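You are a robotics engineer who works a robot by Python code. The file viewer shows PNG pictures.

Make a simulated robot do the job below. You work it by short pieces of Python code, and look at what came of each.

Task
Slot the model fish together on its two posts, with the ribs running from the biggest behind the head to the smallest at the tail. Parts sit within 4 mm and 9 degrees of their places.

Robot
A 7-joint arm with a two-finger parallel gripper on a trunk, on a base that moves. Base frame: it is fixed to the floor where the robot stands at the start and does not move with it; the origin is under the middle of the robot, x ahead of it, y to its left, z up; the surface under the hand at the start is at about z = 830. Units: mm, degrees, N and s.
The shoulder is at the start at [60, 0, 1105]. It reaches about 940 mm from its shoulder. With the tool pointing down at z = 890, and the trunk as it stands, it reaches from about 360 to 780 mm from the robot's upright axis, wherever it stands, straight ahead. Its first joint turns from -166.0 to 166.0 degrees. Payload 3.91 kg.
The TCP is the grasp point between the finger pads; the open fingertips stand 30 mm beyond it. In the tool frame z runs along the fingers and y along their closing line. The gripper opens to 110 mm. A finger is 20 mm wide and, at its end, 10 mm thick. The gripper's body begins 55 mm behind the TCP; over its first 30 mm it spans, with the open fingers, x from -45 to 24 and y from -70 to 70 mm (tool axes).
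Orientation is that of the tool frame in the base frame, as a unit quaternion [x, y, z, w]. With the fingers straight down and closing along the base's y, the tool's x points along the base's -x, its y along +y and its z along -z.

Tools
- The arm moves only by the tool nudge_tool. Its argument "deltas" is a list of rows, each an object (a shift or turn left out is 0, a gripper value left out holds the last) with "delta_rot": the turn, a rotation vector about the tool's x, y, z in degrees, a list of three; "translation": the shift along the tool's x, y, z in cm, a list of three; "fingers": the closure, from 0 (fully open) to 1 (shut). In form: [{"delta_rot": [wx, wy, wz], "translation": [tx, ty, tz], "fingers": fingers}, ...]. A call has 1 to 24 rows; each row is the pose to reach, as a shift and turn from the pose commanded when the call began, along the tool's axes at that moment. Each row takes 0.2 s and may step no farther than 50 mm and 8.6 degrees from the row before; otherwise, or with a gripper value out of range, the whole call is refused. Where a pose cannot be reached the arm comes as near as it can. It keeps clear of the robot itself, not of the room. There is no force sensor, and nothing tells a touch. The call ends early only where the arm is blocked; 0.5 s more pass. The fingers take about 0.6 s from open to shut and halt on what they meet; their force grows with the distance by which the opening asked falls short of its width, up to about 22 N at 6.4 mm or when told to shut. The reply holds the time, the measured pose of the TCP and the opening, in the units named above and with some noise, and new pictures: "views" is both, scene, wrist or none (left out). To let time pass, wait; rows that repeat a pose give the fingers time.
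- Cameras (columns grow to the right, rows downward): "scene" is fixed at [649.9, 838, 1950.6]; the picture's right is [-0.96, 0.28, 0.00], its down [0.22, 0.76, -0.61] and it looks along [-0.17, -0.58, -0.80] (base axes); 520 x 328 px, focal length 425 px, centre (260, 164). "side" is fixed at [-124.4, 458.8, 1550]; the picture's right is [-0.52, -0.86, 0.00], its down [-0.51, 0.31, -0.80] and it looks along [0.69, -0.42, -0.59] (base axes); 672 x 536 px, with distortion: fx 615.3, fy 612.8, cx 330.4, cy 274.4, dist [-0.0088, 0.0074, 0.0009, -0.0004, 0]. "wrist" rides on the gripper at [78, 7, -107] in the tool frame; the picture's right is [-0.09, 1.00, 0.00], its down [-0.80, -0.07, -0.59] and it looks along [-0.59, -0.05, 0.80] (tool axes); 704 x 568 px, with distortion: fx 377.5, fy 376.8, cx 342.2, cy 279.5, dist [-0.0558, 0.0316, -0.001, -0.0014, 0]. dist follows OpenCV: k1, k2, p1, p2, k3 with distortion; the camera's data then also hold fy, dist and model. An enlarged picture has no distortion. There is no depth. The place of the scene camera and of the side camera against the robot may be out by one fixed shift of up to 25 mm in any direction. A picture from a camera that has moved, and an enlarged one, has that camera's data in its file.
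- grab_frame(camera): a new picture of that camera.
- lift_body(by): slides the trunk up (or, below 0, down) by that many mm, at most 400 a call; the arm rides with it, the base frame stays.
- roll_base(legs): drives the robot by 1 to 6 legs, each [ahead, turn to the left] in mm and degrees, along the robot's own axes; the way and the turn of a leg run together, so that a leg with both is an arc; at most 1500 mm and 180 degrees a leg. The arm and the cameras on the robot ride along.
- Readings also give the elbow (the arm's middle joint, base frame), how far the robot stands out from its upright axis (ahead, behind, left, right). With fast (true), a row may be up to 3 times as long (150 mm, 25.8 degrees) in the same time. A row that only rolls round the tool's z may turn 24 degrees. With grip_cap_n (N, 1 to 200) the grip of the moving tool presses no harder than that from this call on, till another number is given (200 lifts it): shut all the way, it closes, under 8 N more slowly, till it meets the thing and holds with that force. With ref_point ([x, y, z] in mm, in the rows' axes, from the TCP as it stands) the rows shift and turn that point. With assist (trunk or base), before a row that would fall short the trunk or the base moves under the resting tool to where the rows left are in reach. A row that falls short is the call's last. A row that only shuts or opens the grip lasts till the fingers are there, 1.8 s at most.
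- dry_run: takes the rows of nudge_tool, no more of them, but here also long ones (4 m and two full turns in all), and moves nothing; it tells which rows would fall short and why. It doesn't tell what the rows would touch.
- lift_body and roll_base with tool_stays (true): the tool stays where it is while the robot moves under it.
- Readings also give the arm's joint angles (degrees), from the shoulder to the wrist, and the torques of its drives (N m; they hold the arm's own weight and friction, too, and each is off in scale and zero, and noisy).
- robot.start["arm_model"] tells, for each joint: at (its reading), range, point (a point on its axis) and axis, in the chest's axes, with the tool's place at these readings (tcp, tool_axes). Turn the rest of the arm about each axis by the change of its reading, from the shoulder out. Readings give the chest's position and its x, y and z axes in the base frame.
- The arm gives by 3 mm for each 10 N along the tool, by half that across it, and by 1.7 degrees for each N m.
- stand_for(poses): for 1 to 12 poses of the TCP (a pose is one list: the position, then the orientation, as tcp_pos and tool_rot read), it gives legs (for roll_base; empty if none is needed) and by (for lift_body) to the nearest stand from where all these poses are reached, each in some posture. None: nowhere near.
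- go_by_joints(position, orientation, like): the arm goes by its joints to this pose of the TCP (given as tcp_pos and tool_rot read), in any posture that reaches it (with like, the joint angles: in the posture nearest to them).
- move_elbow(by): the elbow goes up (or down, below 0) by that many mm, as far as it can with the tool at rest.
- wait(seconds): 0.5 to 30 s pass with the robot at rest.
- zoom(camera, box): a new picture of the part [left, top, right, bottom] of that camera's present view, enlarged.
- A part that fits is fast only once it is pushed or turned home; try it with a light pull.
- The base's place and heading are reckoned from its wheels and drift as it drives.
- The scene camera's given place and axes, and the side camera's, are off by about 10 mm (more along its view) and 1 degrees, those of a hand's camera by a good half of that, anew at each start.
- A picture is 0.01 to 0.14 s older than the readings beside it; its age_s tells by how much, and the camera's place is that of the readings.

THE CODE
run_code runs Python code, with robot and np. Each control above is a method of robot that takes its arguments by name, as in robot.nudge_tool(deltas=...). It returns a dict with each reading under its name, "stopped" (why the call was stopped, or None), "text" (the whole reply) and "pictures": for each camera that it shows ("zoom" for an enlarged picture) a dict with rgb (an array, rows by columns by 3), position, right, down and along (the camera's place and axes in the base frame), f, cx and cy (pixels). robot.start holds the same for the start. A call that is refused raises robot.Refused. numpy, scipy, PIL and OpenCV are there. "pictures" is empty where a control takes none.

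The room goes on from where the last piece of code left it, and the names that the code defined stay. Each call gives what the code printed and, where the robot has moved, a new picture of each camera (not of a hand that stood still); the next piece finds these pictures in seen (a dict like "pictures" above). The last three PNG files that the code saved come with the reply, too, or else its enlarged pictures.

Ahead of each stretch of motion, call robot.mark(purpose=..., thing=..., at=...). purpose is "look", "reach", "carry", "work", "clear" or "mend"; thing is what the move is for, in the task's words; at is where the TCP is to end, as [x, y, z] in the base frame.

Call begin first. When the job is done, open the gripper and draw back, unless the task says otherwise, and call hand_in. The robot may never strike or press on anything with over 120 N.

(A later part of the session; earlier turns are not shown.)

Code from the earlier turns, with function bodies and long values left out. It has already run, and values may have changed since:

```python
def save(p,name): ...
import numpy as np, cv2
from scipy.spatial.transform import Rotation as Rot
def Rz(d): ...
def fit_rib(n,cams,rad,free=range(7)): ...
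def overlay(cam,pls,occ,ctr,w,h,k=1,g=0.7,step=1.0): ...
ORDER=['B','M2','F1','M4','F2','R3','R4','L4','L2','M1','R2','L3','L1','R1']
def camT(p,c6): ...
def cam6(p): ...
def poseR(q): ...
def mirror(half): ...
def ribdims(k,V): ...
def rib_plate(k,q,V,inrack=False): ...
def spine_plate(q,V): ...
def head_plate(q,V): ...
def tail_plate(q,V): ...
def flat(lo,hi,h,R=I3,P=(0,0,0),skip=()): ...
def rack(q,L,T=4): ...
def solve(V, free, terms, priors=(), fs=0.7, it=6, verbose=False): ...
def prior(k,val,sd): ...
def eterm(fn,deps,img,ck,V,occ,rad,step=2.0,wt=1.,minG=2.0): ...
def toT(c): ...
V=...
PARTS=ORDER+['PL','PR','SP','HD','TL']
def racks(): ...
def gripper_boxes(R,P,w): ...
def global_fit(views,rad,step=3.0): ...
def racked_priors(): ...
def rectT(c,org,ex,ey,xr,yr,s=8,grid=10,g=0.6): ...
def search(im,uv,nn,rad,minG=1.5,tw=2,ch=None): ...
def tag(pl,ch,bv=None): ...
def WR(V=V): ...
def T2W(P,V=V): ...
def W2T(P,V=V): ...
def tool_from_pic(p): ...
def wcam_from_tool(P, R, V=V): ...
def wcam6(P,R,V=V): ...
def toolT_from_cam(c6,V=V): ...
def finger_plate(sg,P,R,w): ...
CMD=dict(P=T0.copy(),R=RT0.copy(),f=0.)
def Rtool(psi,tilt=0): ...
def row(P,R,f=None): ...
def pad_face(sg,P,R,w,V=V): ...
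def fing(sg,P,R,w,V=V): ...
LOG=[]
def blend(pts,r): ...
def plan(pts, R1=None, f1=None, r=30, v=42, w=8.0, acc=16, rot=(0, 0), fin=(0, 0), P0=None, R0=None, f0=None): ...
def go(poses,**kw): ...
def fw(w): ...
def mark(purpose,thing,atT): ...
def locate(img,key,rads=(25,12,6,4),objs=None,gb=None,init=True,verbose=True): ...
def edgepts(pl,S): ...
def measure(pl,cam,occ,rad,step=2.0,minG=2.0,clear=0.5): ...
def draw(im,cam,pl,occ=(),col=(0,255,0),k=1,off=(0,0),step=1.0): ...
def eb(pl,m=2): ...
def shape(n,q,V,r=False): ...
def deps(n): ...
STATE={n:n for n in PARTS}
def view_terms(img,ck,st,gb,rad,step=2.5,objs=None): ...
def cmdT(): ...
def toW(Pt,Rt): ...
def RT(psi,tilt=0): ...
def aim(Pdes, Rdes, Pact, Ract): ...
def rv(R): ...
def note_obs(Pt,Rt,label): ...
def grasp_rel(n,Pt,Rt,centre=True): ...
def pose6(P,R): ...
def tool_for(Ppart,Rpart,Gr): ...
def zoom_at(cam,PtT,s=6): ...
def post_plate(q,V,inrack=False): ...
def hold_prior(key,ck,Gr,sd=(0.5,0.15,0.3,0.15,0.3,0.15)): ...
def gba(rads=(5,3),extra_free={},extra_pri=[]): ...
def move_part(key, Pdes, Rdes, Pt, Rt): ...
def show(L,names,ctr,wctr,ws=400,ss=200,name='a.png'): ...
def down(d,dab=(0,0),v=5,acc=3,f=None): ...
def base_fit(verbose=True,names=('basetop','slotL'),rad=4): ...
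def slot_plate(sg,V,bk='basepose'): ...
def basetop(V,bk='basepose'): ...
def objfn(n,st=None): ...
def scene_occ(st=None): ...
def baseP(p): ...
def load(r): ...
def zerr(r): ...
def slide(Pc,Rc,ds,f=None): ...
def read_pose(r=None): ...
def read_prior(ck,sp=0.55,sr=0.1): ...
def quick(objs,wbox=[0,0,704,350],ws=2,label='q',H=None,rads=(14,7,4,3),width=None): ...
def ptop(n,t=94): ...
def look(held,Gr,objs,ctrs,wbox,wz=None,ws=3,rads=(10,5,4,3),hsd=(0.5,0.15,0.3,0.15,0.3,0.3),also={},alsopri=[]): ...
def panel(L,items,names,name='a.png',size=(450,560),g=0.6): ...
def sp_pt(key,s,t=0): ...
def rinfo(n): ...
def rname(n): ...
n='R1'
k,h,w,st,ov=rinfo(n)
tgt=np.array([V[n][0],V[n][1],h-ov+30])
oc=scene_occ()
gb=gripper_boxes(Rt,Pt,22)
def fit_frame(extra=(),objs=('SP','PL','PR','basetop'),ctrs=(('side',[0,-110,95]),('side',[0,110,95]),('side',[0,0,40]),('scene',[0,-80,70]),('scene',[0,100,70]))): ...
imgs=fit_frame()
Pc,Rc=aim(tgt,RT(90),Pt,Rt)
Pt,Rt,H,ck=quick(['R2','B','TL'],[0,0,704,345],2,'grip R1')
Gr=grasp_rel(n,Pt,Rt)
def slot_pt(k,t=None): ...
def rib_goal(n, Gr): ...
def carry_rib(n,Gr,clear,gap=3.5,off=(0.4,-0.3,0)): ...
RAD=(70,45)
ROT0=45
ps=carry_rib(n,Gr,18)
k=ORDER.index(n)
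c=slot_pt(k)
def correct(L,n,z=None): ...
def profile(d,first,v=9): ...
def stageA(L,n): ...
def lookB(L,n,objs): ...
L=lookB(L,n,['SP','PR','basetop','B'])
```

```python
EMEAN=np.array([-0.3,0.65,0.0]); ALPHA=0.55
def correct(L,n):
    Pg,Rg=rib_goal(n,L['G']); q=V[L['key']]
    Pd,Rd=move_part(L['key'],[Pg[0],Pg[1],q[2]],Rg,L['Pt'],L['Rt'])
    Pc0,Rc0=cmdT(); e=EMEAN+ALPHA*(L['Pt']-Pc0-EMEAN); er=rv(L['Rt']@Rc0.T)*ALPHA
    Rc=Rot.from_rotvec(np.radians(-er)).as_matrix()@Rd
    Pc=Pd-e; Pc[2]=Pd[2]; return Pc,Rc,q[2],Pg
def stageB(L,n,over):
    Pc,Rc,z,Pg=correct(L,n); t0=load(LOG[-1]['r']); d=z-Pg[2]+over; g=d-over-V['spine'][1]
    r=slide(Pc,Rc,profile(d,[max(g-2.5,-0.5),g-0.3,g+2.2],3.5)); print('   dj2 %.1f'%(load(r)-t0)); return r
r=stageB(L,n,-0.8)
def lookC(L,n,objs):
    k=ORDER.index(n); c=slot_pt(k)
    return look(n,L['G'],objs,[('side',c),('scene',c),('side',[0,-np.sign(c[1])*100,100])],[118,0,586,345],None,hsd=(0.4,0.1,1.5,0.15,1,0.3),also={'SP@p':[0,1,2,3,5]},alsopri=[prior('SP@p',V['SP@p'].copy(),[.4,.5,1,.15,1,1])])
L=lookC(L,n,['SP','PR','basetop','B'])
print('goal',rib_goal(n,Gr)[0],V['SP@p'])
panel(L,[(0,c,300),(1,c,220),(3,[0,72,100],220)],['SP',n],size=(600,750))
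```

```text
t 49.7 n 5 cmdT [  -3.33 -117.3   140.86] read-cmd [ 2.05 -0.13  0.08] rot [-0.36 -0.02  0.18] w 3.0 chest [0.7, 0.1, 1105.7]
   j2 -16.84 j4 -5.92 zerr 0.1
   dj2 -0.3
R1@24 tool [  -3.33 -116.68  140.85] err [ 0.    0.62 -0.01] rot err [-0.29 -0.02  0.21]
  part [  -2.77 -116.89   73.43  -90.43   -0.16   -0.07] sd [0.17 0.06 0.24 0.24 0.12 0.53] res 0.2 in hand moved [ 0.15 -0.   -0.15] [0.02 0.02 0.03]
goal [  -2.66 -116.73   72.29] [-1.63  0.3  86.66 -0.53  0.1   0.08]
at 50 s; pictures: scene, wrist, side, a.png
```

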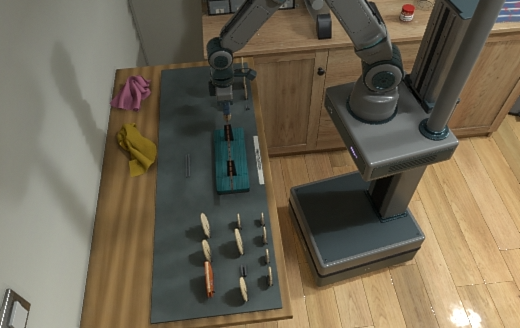

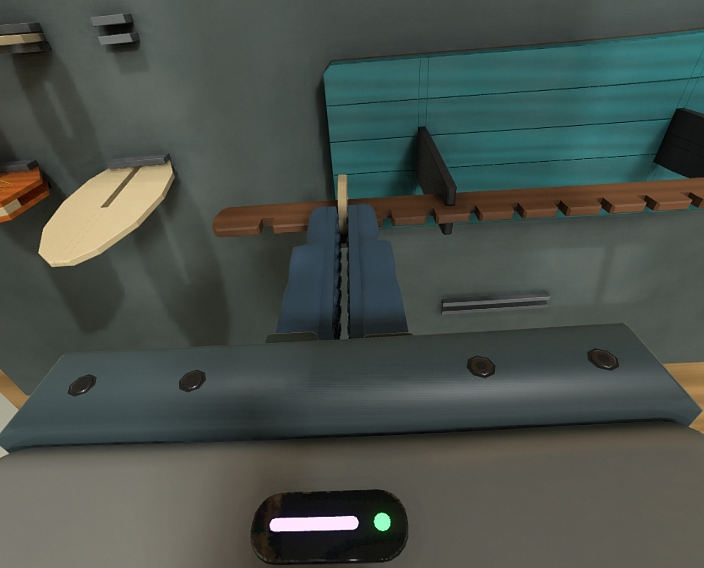

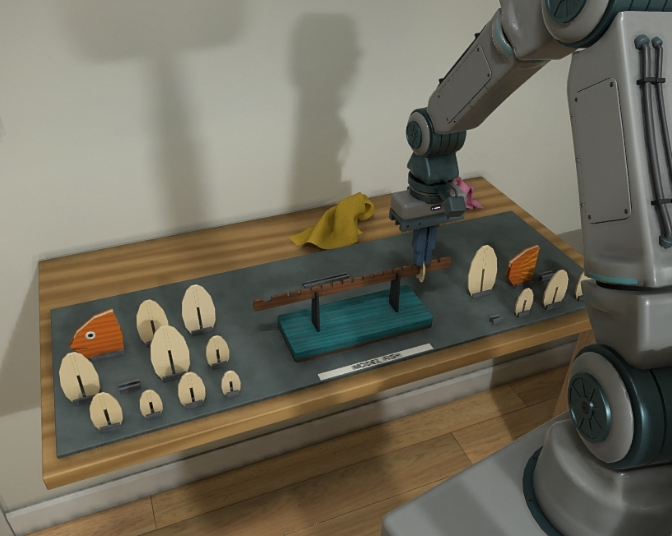

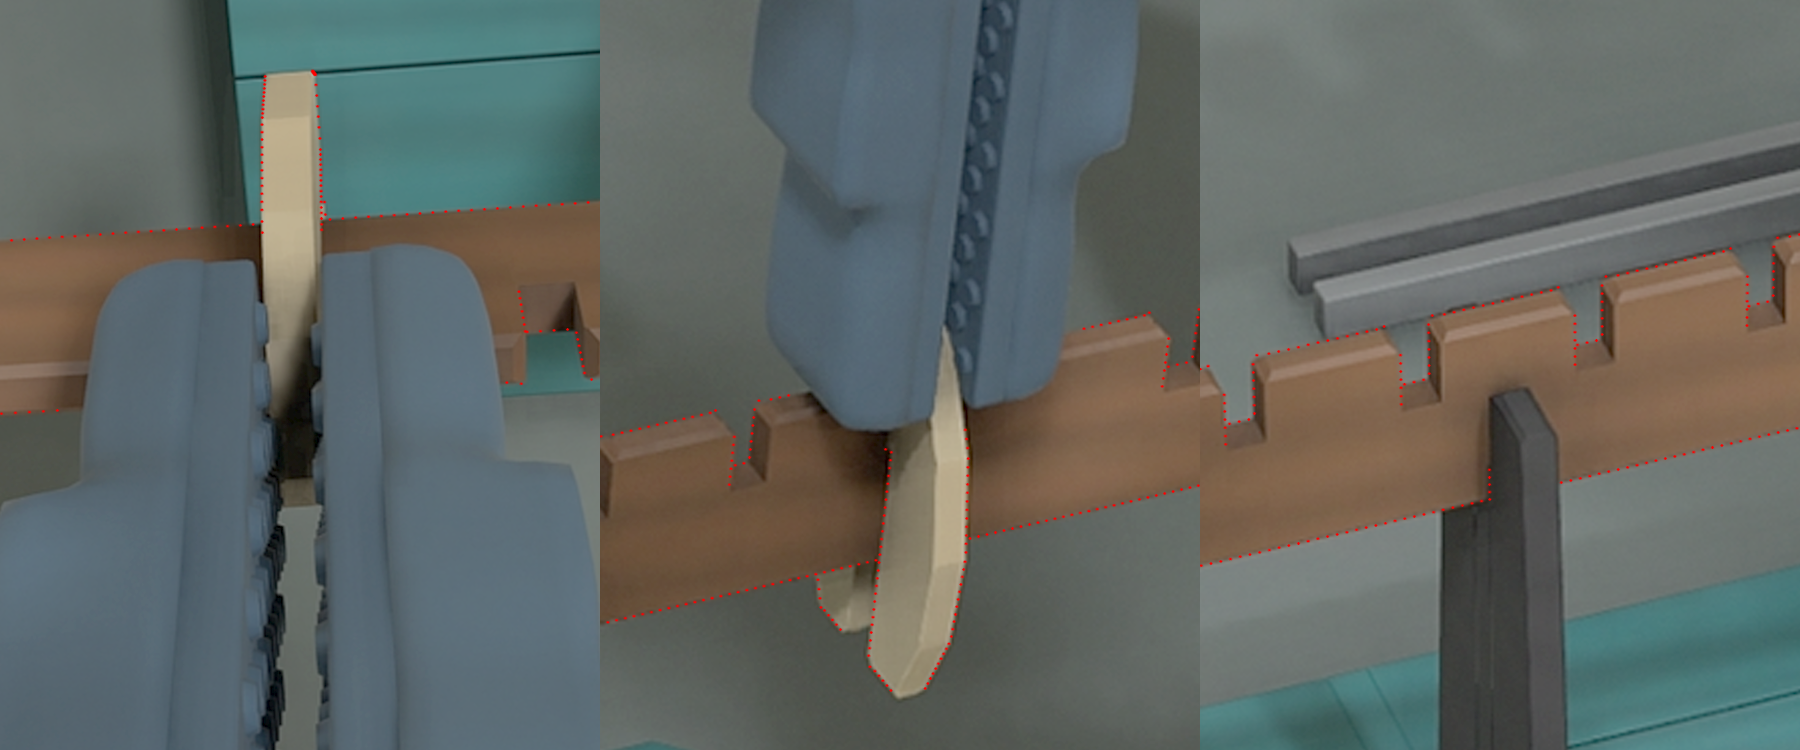

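```python
PLACED=[]
def release(n,L,width=8.5,db=0.0):
    k,h,w,st,ov=rinfo(n); Pg,Rg=rib_goal(n,L['G']); V[n+'@p']=pose6(Pg,Rg); STATE[n]=n+'@p'; PLACED.append(n)
    Pc,Rc=cmdT(); mark('clear',rname(n),Pc+[0,0,ov+10])
    return go([(T2W(Pc+[0,db,0]),CMD['R'],fw(width))])
def pick_pose(n):
    k,h,w,st,ov=rinfo(n); return np.array([RK2[n][0],RK2[n][1],h-ov+30])
RK2={m:V[m].copy() for m in PARTS}
for m in ORDER:
    if V[m][4]>3: RK2[m][0]-=0.3      # a leaning rib's foot lies off the middle of its holder
def reach_rib(n,rise,width=22,hov=9):
    k,h,w,st,ov=rinfo(n); tgt=pick_pose(n); psi=90 if tgt[1]>0 else -90
    if V[n][4]>3: width=32
    mark('reach',rname(n),tgt); Pc,Rc=cmdT(); z=Pc[2]+rise+14
    end=tgt+[0,0,ov+hov]-EMEAN
    ps=plan([T2W([Pc[0],Pc[1],z]),T2W([end[0],end[1],z]),T2W(end)],Rtool(psi),r=[(14,40),(75,min(70,0.8*(z-end[2])))],rot=(rise+6,8),acc=14)
    ps=[(P,R,fw(width) if i>2 else f) for i,(P,R,f) in enumerate(ps)]
    return ps,psi
def showpath(ps,dz=30): print(len(ps),[tuple(int(x) for x in (W2T(p[0])-[0,0,dz]).round()) for p in ps])
r=release(n,L)
n='L1'
ps,psi=reach_rib(n,14); showpath(ps)
r=go(ps)
LEFT=['L1','L2','L3','L4','M1','M2','M4','F1','F2','HD']; RIGHT=['R1','R2','R3','R4','B','TL']
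def racked(G_): return [m for m in G_ if STATE[m]==m]
Pt,Rt,H,ck=quick(racked(LEFT)+['basetop','label'],[0,0,704,345],2,'hover '+n)
def check_placed(n,save_as=None):
    k=ORDER.index(n); c=slot_pt(k); key=n+'@p'; imgs=[(zoom_at('side',c),'cS'),(zoom_at('scene',c),'cC')]; Pc,Rc=cmdT(); gb=gripper_boxes(Rc,Pc,22)
    q0=V[key].copy(); st=rinfo(n)[3]
    def pv(V): q=V[key]; return np.r_[(q[:3]+poseR(q)@[0,0,st]-q0[:3]-[0,0,st])/[.4,.6,2],(q[3:]-q0[3:])/[3,3,2]]
    for rad in (9,5,3):
        terms=sum([view_terms(i,kk,STATE,gb,rad,1.2,[n]) for i,kk in imgs],[])
        e,sd=solve(V,{key:None},terms,[(pv,{key})],fs=max(.5,rad/5))
    q=V[key]; print('placed',n,'slot top - notch floor',q[:3]+poseR(q)@[0,0,st]-slot_pt(k,V['spine'][0]-V['spine'][1]),'angles',q[3:]-q0[3:],'res %.2f'%e,sum(len(t[0](V)) for t in terms))
    oc=scene_occ(); pls=[objfn(m)[0](V) for m in (n,'SP')]
    return np.hstack([cv2.resize(overlay(camT(i,V[kk]),pls,oc,c-[0,0,8],w_,w_,500/w_,0.7),(500,500)) for (i,kk),w_ in zip(imgs,(400,230))])
save(check_placed('R1'),'a.png')
```

```text
t 50.2 n 1 cmdT [  -3.33 -117.3   140.86] read-cmd [ 1.79 -0.38 -0.02] rot [-0.36 -0.02  0.18] w 8.0 chest [0.5, 0.0, 1105.7]
16 [(-3, -117, 119), (-5, -109, 135), (-12, -76, 139), (-20, -39, 139), (-26, -7, 139), (-33, 23, 139), (-38, 50, 139), (-44, 78, 139), (-50, 104, 139), (-55, 132, 139), (-61, 161, 139), (-68, 192, 136), (-74, 222, 118), (-77, 235, 88), (-77, 236, 67), (-77, 236, 60)]
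t 53.9 n 16 cmdT [-76.92 235.89  89.65] read-cmd [ 1.47 -1.92  0.59] rot [0.15 0.18 0.33] w 22.0 chest [-1.4, -0.4, 1104.6]
hover L1 res 0.17 tool [-76.62 235.58  90.32] err [ 0.3  -0.31  0.67] rot err [0.15 0.21 0.37]
placed R1 slot top - notch floor [-0.24 -0.18  0.24] angles [ 0.36 -0.51  0.42] res 0.12 183
at 54 s; pictures: scene, wrist, side, a.png
```

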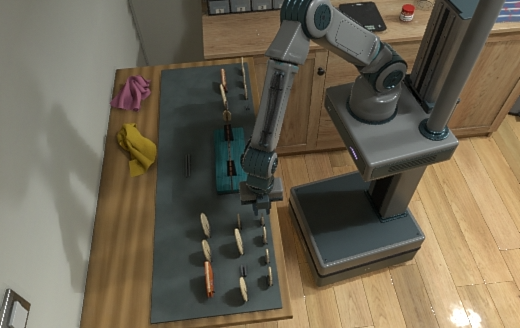

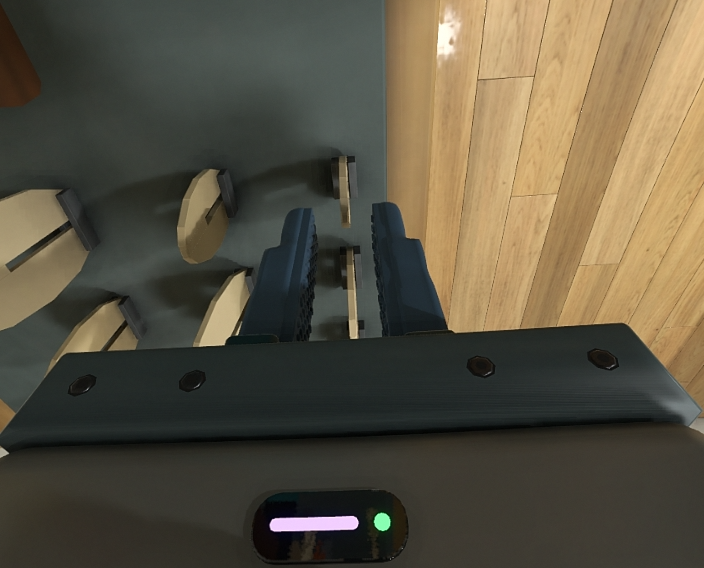

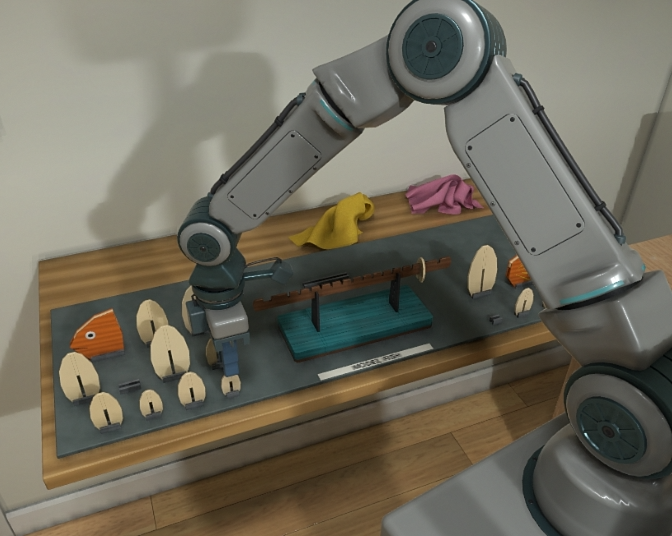

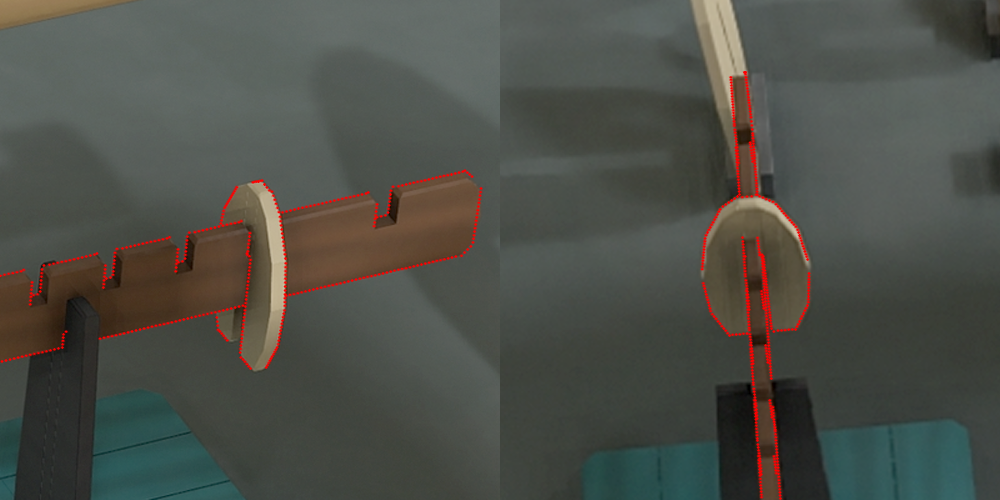

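```python
def cloud(skip=()):
    P=[];N=[]
    for m in PARTS:
        if m in skip: continue
        pl=objfn(m)[0](V); poly=pl['poly']; pts=[]
        for a,b in zip(poly,np.roll(poly,-1,0)):
            kk=max(1,int(np.linalg.norm(b-a)/3)); pts+=[a+(b-a)*j/kk for j in range(kk)]
        pts=np.array(pts)
        for s in(-1,1): P.append(np.c_[np.full(len(pts),s*max(pl['T'],4)/2),pts]@pl['R'].T+pl['P']); N+=[m]*len(pts)
    return np.vstack(P),np.array(N)
def tool_boxes(w):
    B={'body':((-45,-70,-140),(24,70,-55)),'cam':((58,-15,-155),(115,30,-96))}
    for sg in(-1,1):
        y=sorted([sg*w/2,sg*(w/2+10.5)]); B['tip%d'%sg]=((-10,y[0],8),(10,y[1],30))
        y=sorted([sg*w/2,sg*(w/2+15)]); B['fin%d'%sg]=((-11,y[0],-55),(11,y[1],8))
    return B
def clearance(ps,held=None,Gr=None,skip=(),trim=(0,0),w_held=4):
    X,N=cloud(tuple(skip)+((held,) if held else ())); seq=[(CMD['P'],CMD['R'],CMD['f'])]+list(ps); best={}
    hb=None
    if held:
        pl=shape(held,np.zeros(6),V); c=np.c_[np.zeros(len(pl['poly'])),pl['poly']]@Gr[1].T+Gr[0]; hb=(c.min(0)-[0,pl['T']/2,0],c.max(0)+[0,pl['T']/2,0])
    P_start,P_end=W2T(seq[0][0]),W2T(seq[-1][0])
    for a,b in zip(seq[:-1],seq[1:]):
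        d=Rot.from_matrix(a[1].T@b[1]).as_rotvec()
        for u in np.linspace(0.125,1,8):
            P=W2T(a[0]+(b[0]-a[0])*u); R=WR().T@a[1]@Rot.from_rotvec(d*u).as_matrix(); Y=(X-P)@R
            B=tool_boxes(w_held if held else 110*(1-min(a[2],b[2])))
            if hb is not None: B['held']=hb
            for nm,(lo,hi) in B.items():
                if nm[:3] in('tip','fin','hel') and (np.linalg.norm(P-P_start)<trim[0] or np.linalg.norm(P-P_end)<trim[1]): continue
                D=np.linalg.norm(np.maximum(0,np.maximum(lo-Y,Y-np.array(hi))),axis=1); j=D.argmin(); key=nm[:3]
                if key not in best or D[j]<best[key][0]: best[key]=(round(float(D[j]),1),str(N[j]),tuple(int(x) for x in P))
    return best
def safe(ps,lim=7,**kw):
    c=clearance(ps,**kw); print('   clearance',c); assert min(v[0] for v in c.values())>=lim,'too close'
def grip_rib(n,Pt,Rt,psi):
    tgt=pick_pose(n); Pc0,Rc0=cmdT(); e=(Pt-Pc0)*0.8; e[2]=0; er=rv(Rt@Rc0.T)*ALPHA
    Pc=tgt-e; Rc=Rot.from_rotvec(np.radians(-er)).as_matrix()@RT(psi)
    ps=plan([T2W(Pc)],WR()@Rc,v=16,acc=10); safe(ps,5,skip=[n])
    r=go(ps+[ps[-1],(ps[-1][0],ps[-1][1],1.0)]); assert 2<r['grip_width']<5
    G_=racked(LEFT if tgt[1]>0 else RIGHT); G_.remove(n)
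    Pt,Rt,H,ck=quick(G_+['basetop','label'],[0,0,704,345],2,'grip '+n)
    Gr=grasp_rel(n,Pt,Rt); print('   in hand',Gr[0]); return Gr
def carry_rib(n,Gr,gap=3.5):
    k,h,w,st,ov=rinfo(n); Pg,Rg=rib_goal(n,Gr)
    Ps,Rd=tool_for(Pg,Rg,Gr); Pd,_=tool_for([Pg[0],Pg[1],slot_pt(k)[2]+gap],Rg,Gr)
    P0t,_=cmdT(); Pd=Pd-EMEAN
    for clear in (18,26,34,42,50,58,66,74):
      for r0 in ((75,50),(50,35),(30,25)):
        z=Pd[2]+clear
        ps=plan([T2W([P0t[0],P0t[1],z]),T2W([Pd[0],Pd[1],z]),T2W(Pd)],WR()@Rd,r=[r0,(min(60,clear*1.6),clear*0.9)],rot=(z-P0t[2]-r0[0]*0.9,16),acc=14)
        c=clearance(ps,held=n,Gr=Gr,trim=(0,9))
        if min(v[0] for v in c.values())>=9: break
      else: continue
      break
    else: raise RuntimeError(c)
    print('   clear',clear,r0,c); mark('carry',rname(n),Ps); return ps
def near_objs(k):
    return ['SP','PR','PL','basetop']+PLACED[-2:]+[m for m in('B','M1','F1') if STATE[m]==m]
def lookA(n,Gr):
    k=ORDER.index(n); c=slot_pt(k)
    return look(n,Gr,near_objs(k),[('side',c+[0,0,15]),('scene',c+[0,0,15])],[0,0,704,345],None,hsd=(0.5,0.15,0.6,0.15,0.4,0.3),also={'SP@p':[0,1,3]},alsopri=[prior('SP@p',V['SP@p'].copy(),[.4,.5,1,.15,1,1])])
Gr=grip_rib(n,Pt,Rt,psi)
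ps=carry_rib(n,Gr); showpath(ps,Gr[0][2])
r=go(ps)
L=lookA(n,Gr); k=ORDER.index(n); c=slot_pt(k); print('goal',rib_goal(n,Gr)[0],V['SP@p'])
panel(L,[(0,c,300),(1,c+[0,0,15],260),(2,c+[0,0,15],140)],['SP',n],size=(500,620))
```

```text
clearance {'bod': (36.6, 'M2', (-77, 236, 70)), 'cam': (83.7, 'SP', (-77, 236, 70)), 'tip': (30.9, 'L2', (-77, 236, 70)), 'fin': (34.3, 'L2', (-77, 236, 70))}
t 55.4 n 5 cmdT [-77.47 236.79  70.69] read-cmd [ 1.25 -1.94  0.65] rot [ 0.17  0.04 -0.11] w 3.1 chest [-1.0, -0.4, 1104.5]
grip L1 res 0.18 tool [-77.18 236.26  71.47] err [ 0.29 -0.53  0.78] rot err [0.17 0.06 0.03]
   in hand [-0.17  0.   71.46]
   clear 18 (75, 50) {'bod': (37.4, 'M2', (-77, 236, 71)), 'cam': (84.4, 'SP', (-77, 236, 71)), 'tip': (29.7, 'L2', (-77, 236, 71)), 'fin': (33.5, 'L2', (-77, 236, 71)), 'hel': (12.4, 'SP', (-3, -96, 192))}
17 [(-77, 237, 7), (-77, 237, 28), (-77, 237, 62), (-76, 230, 101), (-71, 206, 127), (-64, 175, 130), (-58, 148, 130), (-52, 121, 130), (-46, 96, 130), (-40, 70, 130), (-34, 44, 130), (-28, 17, 130), (-22, -13, 130), (-14, -48, 130), (-7, -81, 130), (-3, -98, 120), (-2, -99, 112)]
t 59.2 n 17 cmdT [ -2.48 -99.38 183.82] read-cmd [-1.23 -2.23 -1.08] rot [ 0.13 -0.13  0.14] w 3.1 chest [-0.2, -0.2, 1105.9]
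L1@27 tool [ -4.23 -98.97 183.81] err [-1.74  0.41 -0.01] rot err [ 0.06 -0.1   0.1 ]
  part [ -4.15 -98.97 113.65 -90.38  -0.08   0.  ] sd [0.12 0.05 0.2  0.18 0.1  0.3 ] res 0.24 in hand moved [ 0.33 -0.07 -1.3 ] [ 0.13  0.1  -0.04]
goal [ -2.43 -98.76  70.07] [-1.54  0.27 86.66 -0.53  0.1   0.08]
at 59 s; pictures: scene, wrist, side, a.png
```

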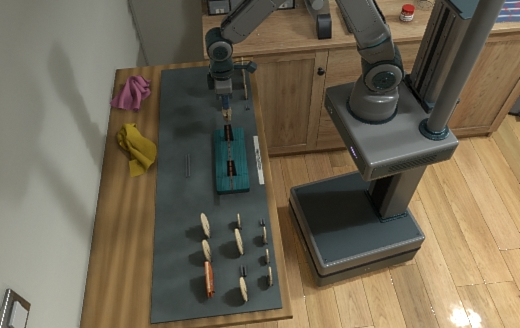

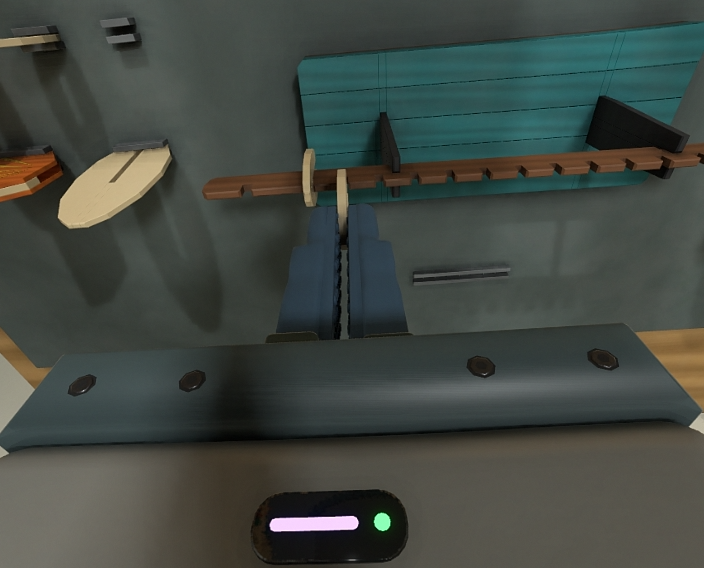

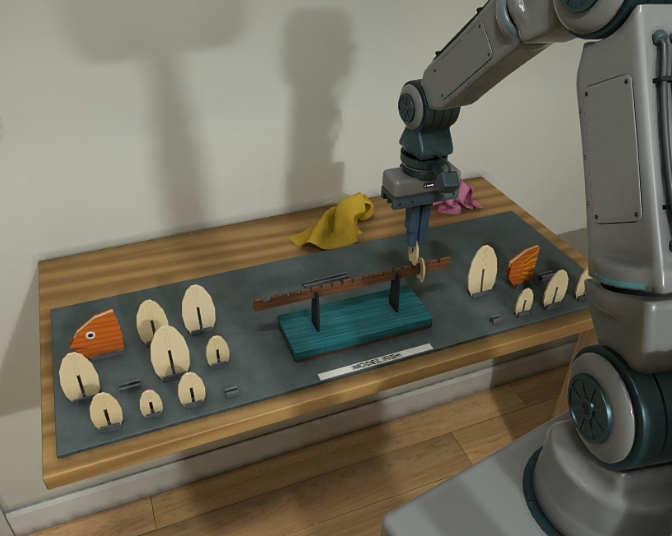

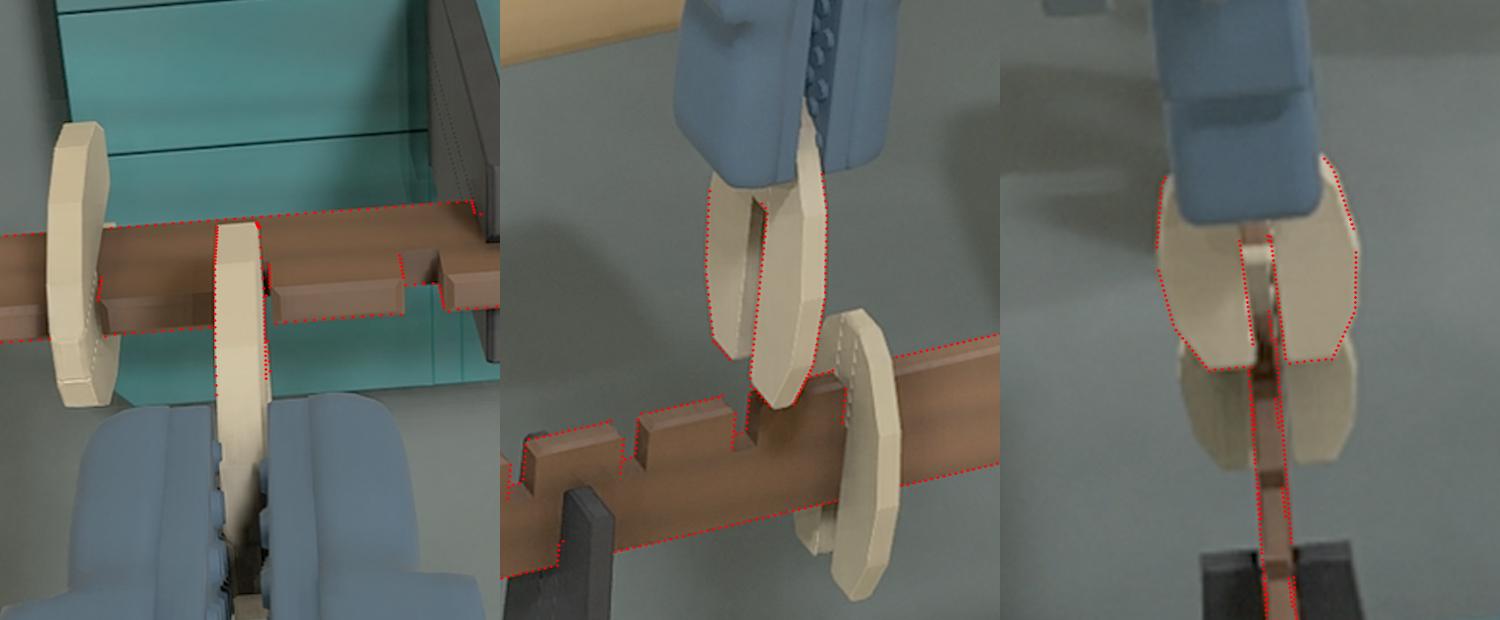

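```python
def lookB(L,n):
    k=ORDER.index(n); c=slot_pt(k)
    return look(n,L['G'],near_objs(k),[('side',c),('scene',c)],[118,0,586,345],None,hsd=(0.4,0.1,0.4,0.15,0.4,0.3),also={'SP@p':[0,1,3]},alsopri=[prior('SP@p',V['SP@p'].copy(),[.4,.5,1,.15,1,1])])
def lookC(L,n):
    k=ORDER.index(n); c=slot_pt(k)
    return look(n,L['G'],near_objs(k),[('side',c),('scene',c),('side',[0,-np.sign(c[1])*100,100])],[118,0,586,345],None,hsd=(0.4,0.1,1.5,0.15,1,0.3),also={'SP@p':[0,1,2,3,5]},alsopri=[prior('SP@p',V['SP@p'].copy(),[.4,.5,1,.15,1,1])])
def off(L,n):
    q=V[L['key']]; st=rinfo(n)[3]; k=ORDER.index(n)
    d=q[:3]+poseR(q)@[0,0,st]-slot_pt(k,V['spine'][0]-V['spine'][1]); print('   OFF',d,'spine',V['SP@p']); return d
def stageA(L,n):
    k,h,w,st,ov=rinfo(n); Pc,Rc,z,Pg=correct(L,n); t0=load(LOG[-1]['r']); top=slot_pt(k)[2]
    d=z-(top+3.0-st); g=z-top; big=np.linalg.norm((Pc-cmdT()[0])[:2])>1
    r=slide(Pc,Rc,profile(d,([max(g-3.5,-1)] if big else [])+[max(g-2.0,-0.5),g+0.3,g+3.0]))
    assert zerr(r)<3 and load(r)-t0<3,'jam'
    return r
r=stageA(L,n); L=lookB(L,n); d=off(L,n); assert abs(d[0])<0.9 and abs(d[1])<2
r=stageB(L,n,-0.8); L=lookC(L,n); d=off(L,n)
panel(L,[(0,c,300),(1,c,260),(3,[0,72,100],220)],['SP',n],size=(500,620))
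```

```text
t 61.3 n 9 cmdT [ -1.41 -99.37 151.28] read-cmd [ 0.99 -0.76 -0.14] rot [0.02 0.03 0.25] w 3.1 chest [-0.1, -0.3, 1105.9]
   j2 -17.09 j4 -6.26 zerr -0.1
L1@28 tool [ -2.18 -98.6  151.41] err [-0.77  0.76  0.13] rot err [-0.01  0.05  0.28]
  part [ -2.15 -98.61  81.62 -90.44  -0.07  -0.13] sd [0.14 0.05 0.27 0.21 0.1  0.33] res 0.19 in hand moved [-0.08 -0.04 -0.37] [0.03 0.02 0.13]
   OFF [ 0.24  0.18 11.55] spine [-1.5   0.27 86.66 -0.49  0.1   0.08]
t 62.6 n 5 cmdT [ -1.94 -99.55 140.66] read-cmd [ 1.46 -0.28 -0.42] rot [-0.04  0.14  0.06] w 3.1 chest [-0.1, 0.1, 1104.6]
   j2 -17.27 j4 -5.85 zerr -0.4
   dj2 -0.2
L1@29 tool [ -2.08 -99.1  140.45] err [-0.14  0.45 -0.21] rot err [-0.01  0.1   0.17]
  part [ -2.21 -99.01  70.98 -90.56  -0.02  -0.12] sd [0.18 0.05 0.22 0.22 0.1  0.48] res 0.17 in hand moved [ 0.23  0.01 -0.32] [0.01 0.05 0.08]
   OFF [ 0.27 -0.14  0.8 ] spine [-1.41  0.12 86.57 -0.59  0.1  -0.04]
at 63 s; pictures: scene, wrist, side, a.png
```

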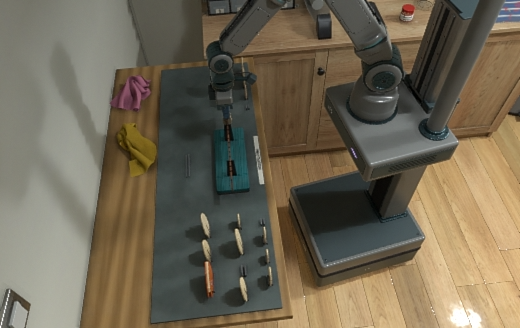

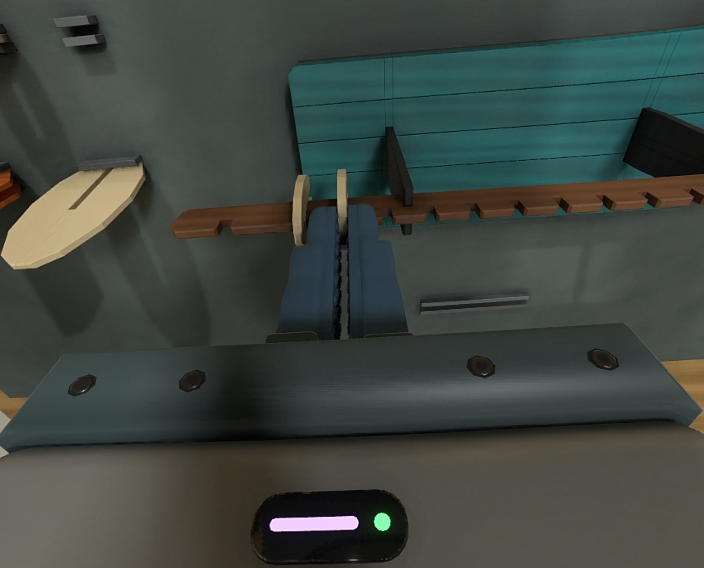

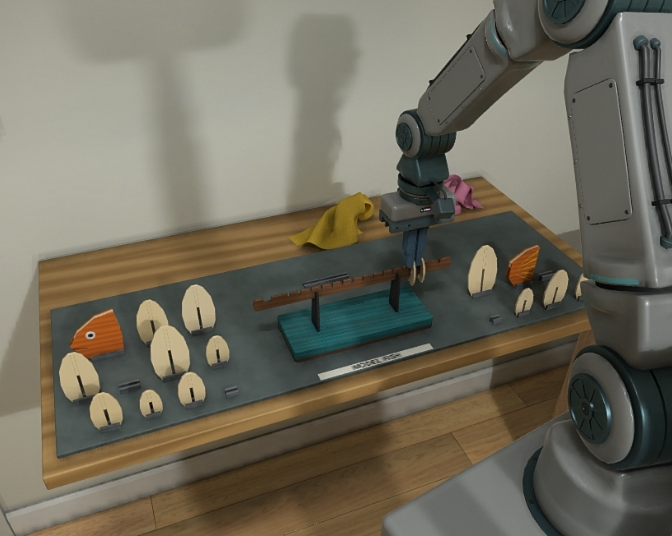

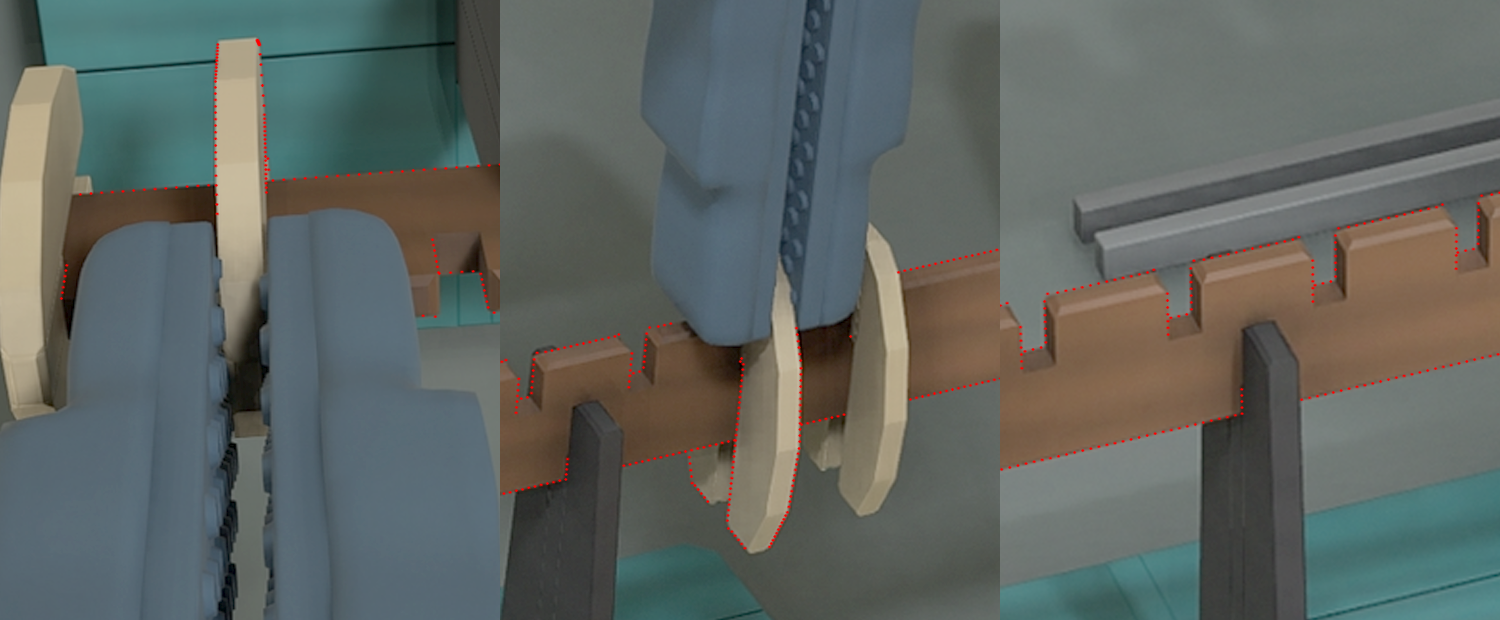

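```python
def reach_rib(n,prev,hov=9):
    k,h,w,st,ov=rinfo(n); tgt=pick_pose(n); psi=90 if tgt[1]>0 else -90
    width=34 if V[n][4]>3 else 22
    mark('reach',rname(n),tgt); Pc,Rc=cmdT(); rise=max(28,rinfo(prev)[4]+12); z=Pc[2]+rise+12
    end=tgt+[0,0,ov+hov]-np.array([-0.1,0 if psi>0 else 0.3,0])
    for rr in (0.8,0.55,0.3):
        ps=plan([T2W([Pc[0],Pc[1],z]),T2W([end[0],end[1],z]),T2W(end)],Rtool(psi),r=[(12,40),(75*rr/0.8,min(70,rr*(z-end[2])))],rot=(rise+4,8),acc=14)
        ps=[(P,R,fw(width) if i>2 else f) for i,(P,R,f) in enumerate(ps)]
        c=clearance(ps,trim=(rise,0))
        if min(v[0] for v in c.values())>=7: break
    else: raise RuntimeError(c)
    print('   reach clearance',c); assert np.linalg.norm((W2T(ps[1][0])-Pc)[:2])<0.6
    return ps,psi
def fetch(n,prev,L):
    release(prev,L,db=0.2)
    ps,psi=reach_rib(n,prev); go(ps)
    G_=racked(LEFT if psi>0 else RIGHT)
    Pt,Rt,H,ck=quick(G_+['basetop','label'],[0,0,704,345],2,'hover '+n)
    save(check_placed(prev),'a.png')
    assert np.linalg.norm(Pt-cmdT()[0])<4
    Gr=grip_rib(n,Pt,Rt,psi)
    ps=carry_rib(n,Gr); go(ps)
    L=lookA(n,Gr); c=slot_pt(ORDER.index(n)); off(L,n)
    panel(L,[(0,c,300),(1,c+[0,0,20],300),(2,c+[0,0,20],170)],['SP',n],size=(500,620),name='b.png')
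    return L
prev,n=n,'L3'
L=fetch(n,prev,L)
```

```text
t 63.2 n 1 cmdT [ -1.94 -99.35 140.66] read-cmd [ 1.5  -0.68 -0.42] rot [-0.04  0.14  0.06] w 7.9 chest [-0.1, -0.0, 1104.6]
   reach clearance {'bod': (51.4, 'M2', (-77, 354, 94)), 'cam': (109.3, 'M2', (-77, 354, 94)), 'tip': (12.7, 'L3', (-77, 354, 94)), 'fin': (32.3, 'L3', (-77, 354, 94))}
t 67.6 n 17 cmdT [-77.12 354.29  94.14] read-cmd [ 0.21 -0.61 -0.9 ] rot [ 0.01 -0.16  0.01] w 22.1 chest [-0.1, 0.3, 1104.8]
hover L3 res 0.18 tool [-78.59 354.    92.74] err [-1.47 -0.28 -1.4 ] rot err [ 0.02 -0.12  0.01]
placed L1 slot top - notch floor [0.14 0.42 0.25] angles [-0.09 -0.76  0.94] res 0.12 135
   clearance {'bod': (31.6, 'M2', (-76, 354, 72)), 'cam': (91.8, 'M2', (-76, 354, 72)), 'tip': (31.7, 'L4', (-76, 354, 72)), 'fin': (34.9, 'L4', (-76, 354, 72))}
t 69.0 n 5 cmdT [-76.04 354.51  72.94] read-cmd [-0.58  0.43  0.  ] rot [ 0.11 -0.3  -0.14] w 3.1 chest [-0.1, 0.2, 1104.8]
grip L3 res 0.10 tool [-77.32 355.31  73.05] err [-1.28  0.79  0.11] rot err [ 0.08 -0.24 -0.05]
   in hand [ 1.11  0.   73.05]
   clear 18 (75, 50) {'bod': (32.5, 'M2', (-76, 354, 73)), 'cam': (92.5, 'M2', (-76, 354, 73)), 'tip': (30.9, 'L4', (-76, 354, 73)), 'fin': (34.4, 'L4', (-76, 354, 73)), 'hel': (12.4, 'SP', (-1, -78, 194))}
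t 73.1 n 18 cmdT [ -0.89 -81.52 185.51] read-cmd [-0.2   1.07 -1.67] rot [-0.01  0.19 -0.13] w 3.1 chest [-0.6, 0.1, 1104.4]
L3@32 tool [ -1.69 -80.47 184.84] err [-0.79  1.06 -0.68] rot err [-0.11  0.05 -0.17]
  part [ -2.95 -80.63 108.56 -90.74  -0.24  -0.22] sd [0.12 0.05 0.18 0.15 0.09 0.28] res 0.24 in hand moved [ 0.19 -0.04  3.23] [ 0.13  0.18 -0.02]
   OFF [-0.65  0.   40.63] spine [-1.48  0.49 86.57 -0.5   0.1  -0.04]
at 73 s; pictures: scene, wrist, side, a.png, b.png
```

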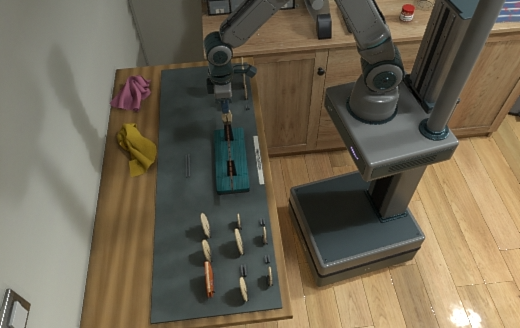

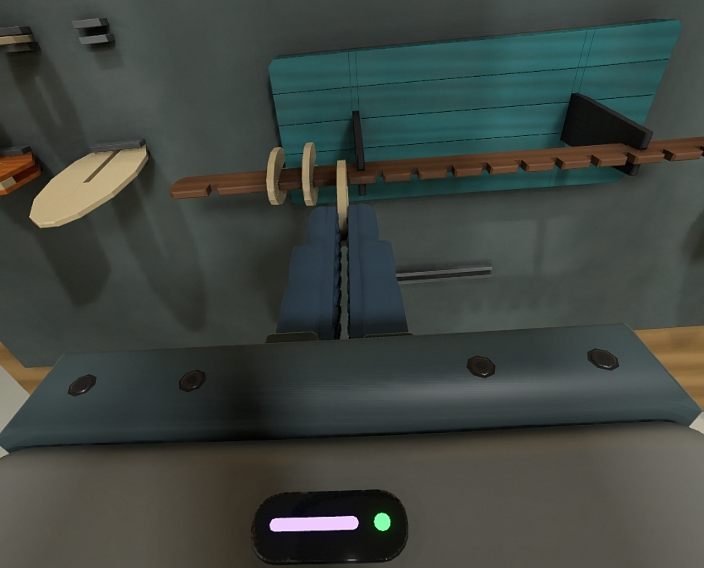

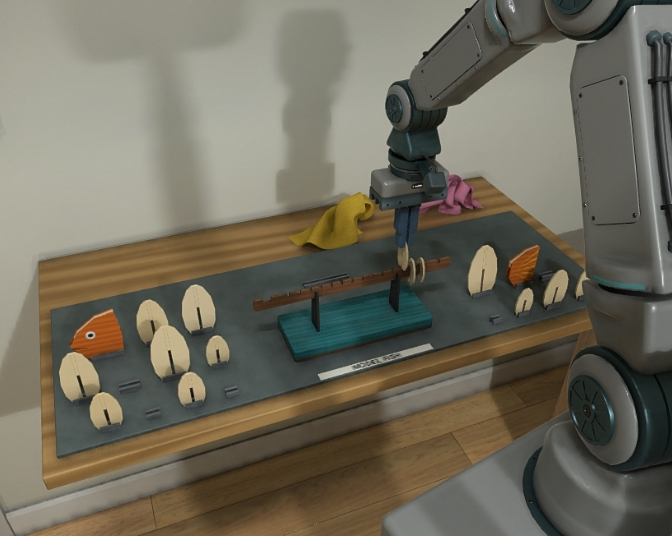

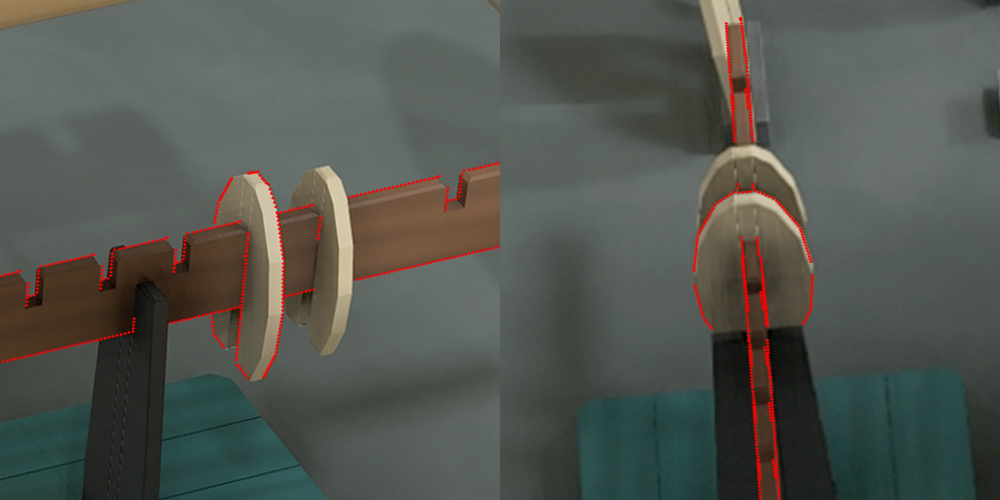

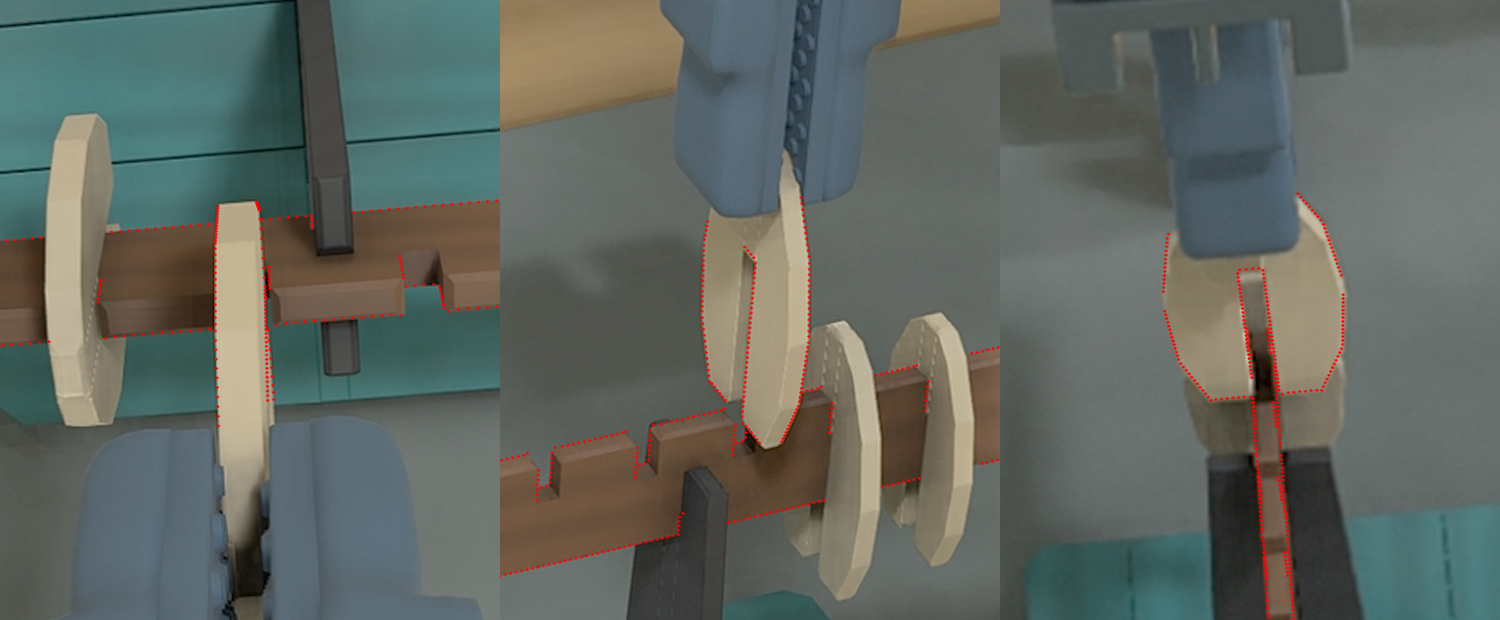

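```python
def insert(L,n,over):
    k=ORDER.index(n); c=slot_pt(k)
    stageA(L,n); L=lookB(L,n); d=off(L,n); assert abs(d[0])<1.0 and abs(d[1])<2
    stageB(L,n,over); L=lookC(L,n); d=off(L,n)
    panel(L,[(0,c,300),(1,c,300),(3,[0,-np.sign(c[1])*72,100],220)],['SP',n],size=(500,620),name='c.png')
    assert d[2]<2.6 and abs(V['SP@p'][5])<0.35,'not seated'
    return L
L=insert(L,n,-0.6)
```

```text
t 75.2 n 9 cmdT [ -0.62 -81.51 155.25] read-cmd [0.11 0.04 0.49] rot [-0.18  0.16  0.16] w 3.1 chest [0.4, 0.2, 1104.2]
   j2 -16.21 j4 -6.22 zerr 0.5
L3@33 tool [ -2.19 -80.78 155.74] err [-1.57  0.73  0.49] rot err [-0.24  0.18  0.19]
  part [ -3.33 -80.96  79.29 -90.33  -0.23  -0.37] sd [0.15 0.05 0.22 0.19 0.09 0.31] res 0.23 in hand moved [-0.04 -0.08  0.17] [0.04 0.21 0.11]
   OFF [-0.34 -0.35 11.36] spine [-1.77  0.5  86.57 -0.73  0.1  -0.04]
t 76.5 n 5 cmdT [ -1.12 -81.29 144.98] read-cmd [-0.31  0.48  0.36] rot [ 0.22 -0.09  0.02] w 3.1 chest [0.4, 0.2, 1104.2]
   j2 -16.9 j4 -5.69 zerr 0.4
   dj2 -0.7
L3@34 tool [ -2.27 -80.69 145.18] err [-1.15  0.6   0.2 ] rot err [ 0.07 -0.14  0.  ]
  part [ -2.61 -80.35  68.66 -90.99   0.22  -0.14] sd [0.22 0.05 0.27 0.2  0.09 0.48] res 0.18 in hand moved [ 0.01 -0.05  0.06] [-0.01  0.37  0.16]
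   OFF [-0.05  0.    0.61] spine [-1.72  0.51 86.76 -0.56  0.1   0.  ]
at 77 s; pictures: scene, wrist, side, c.png
```

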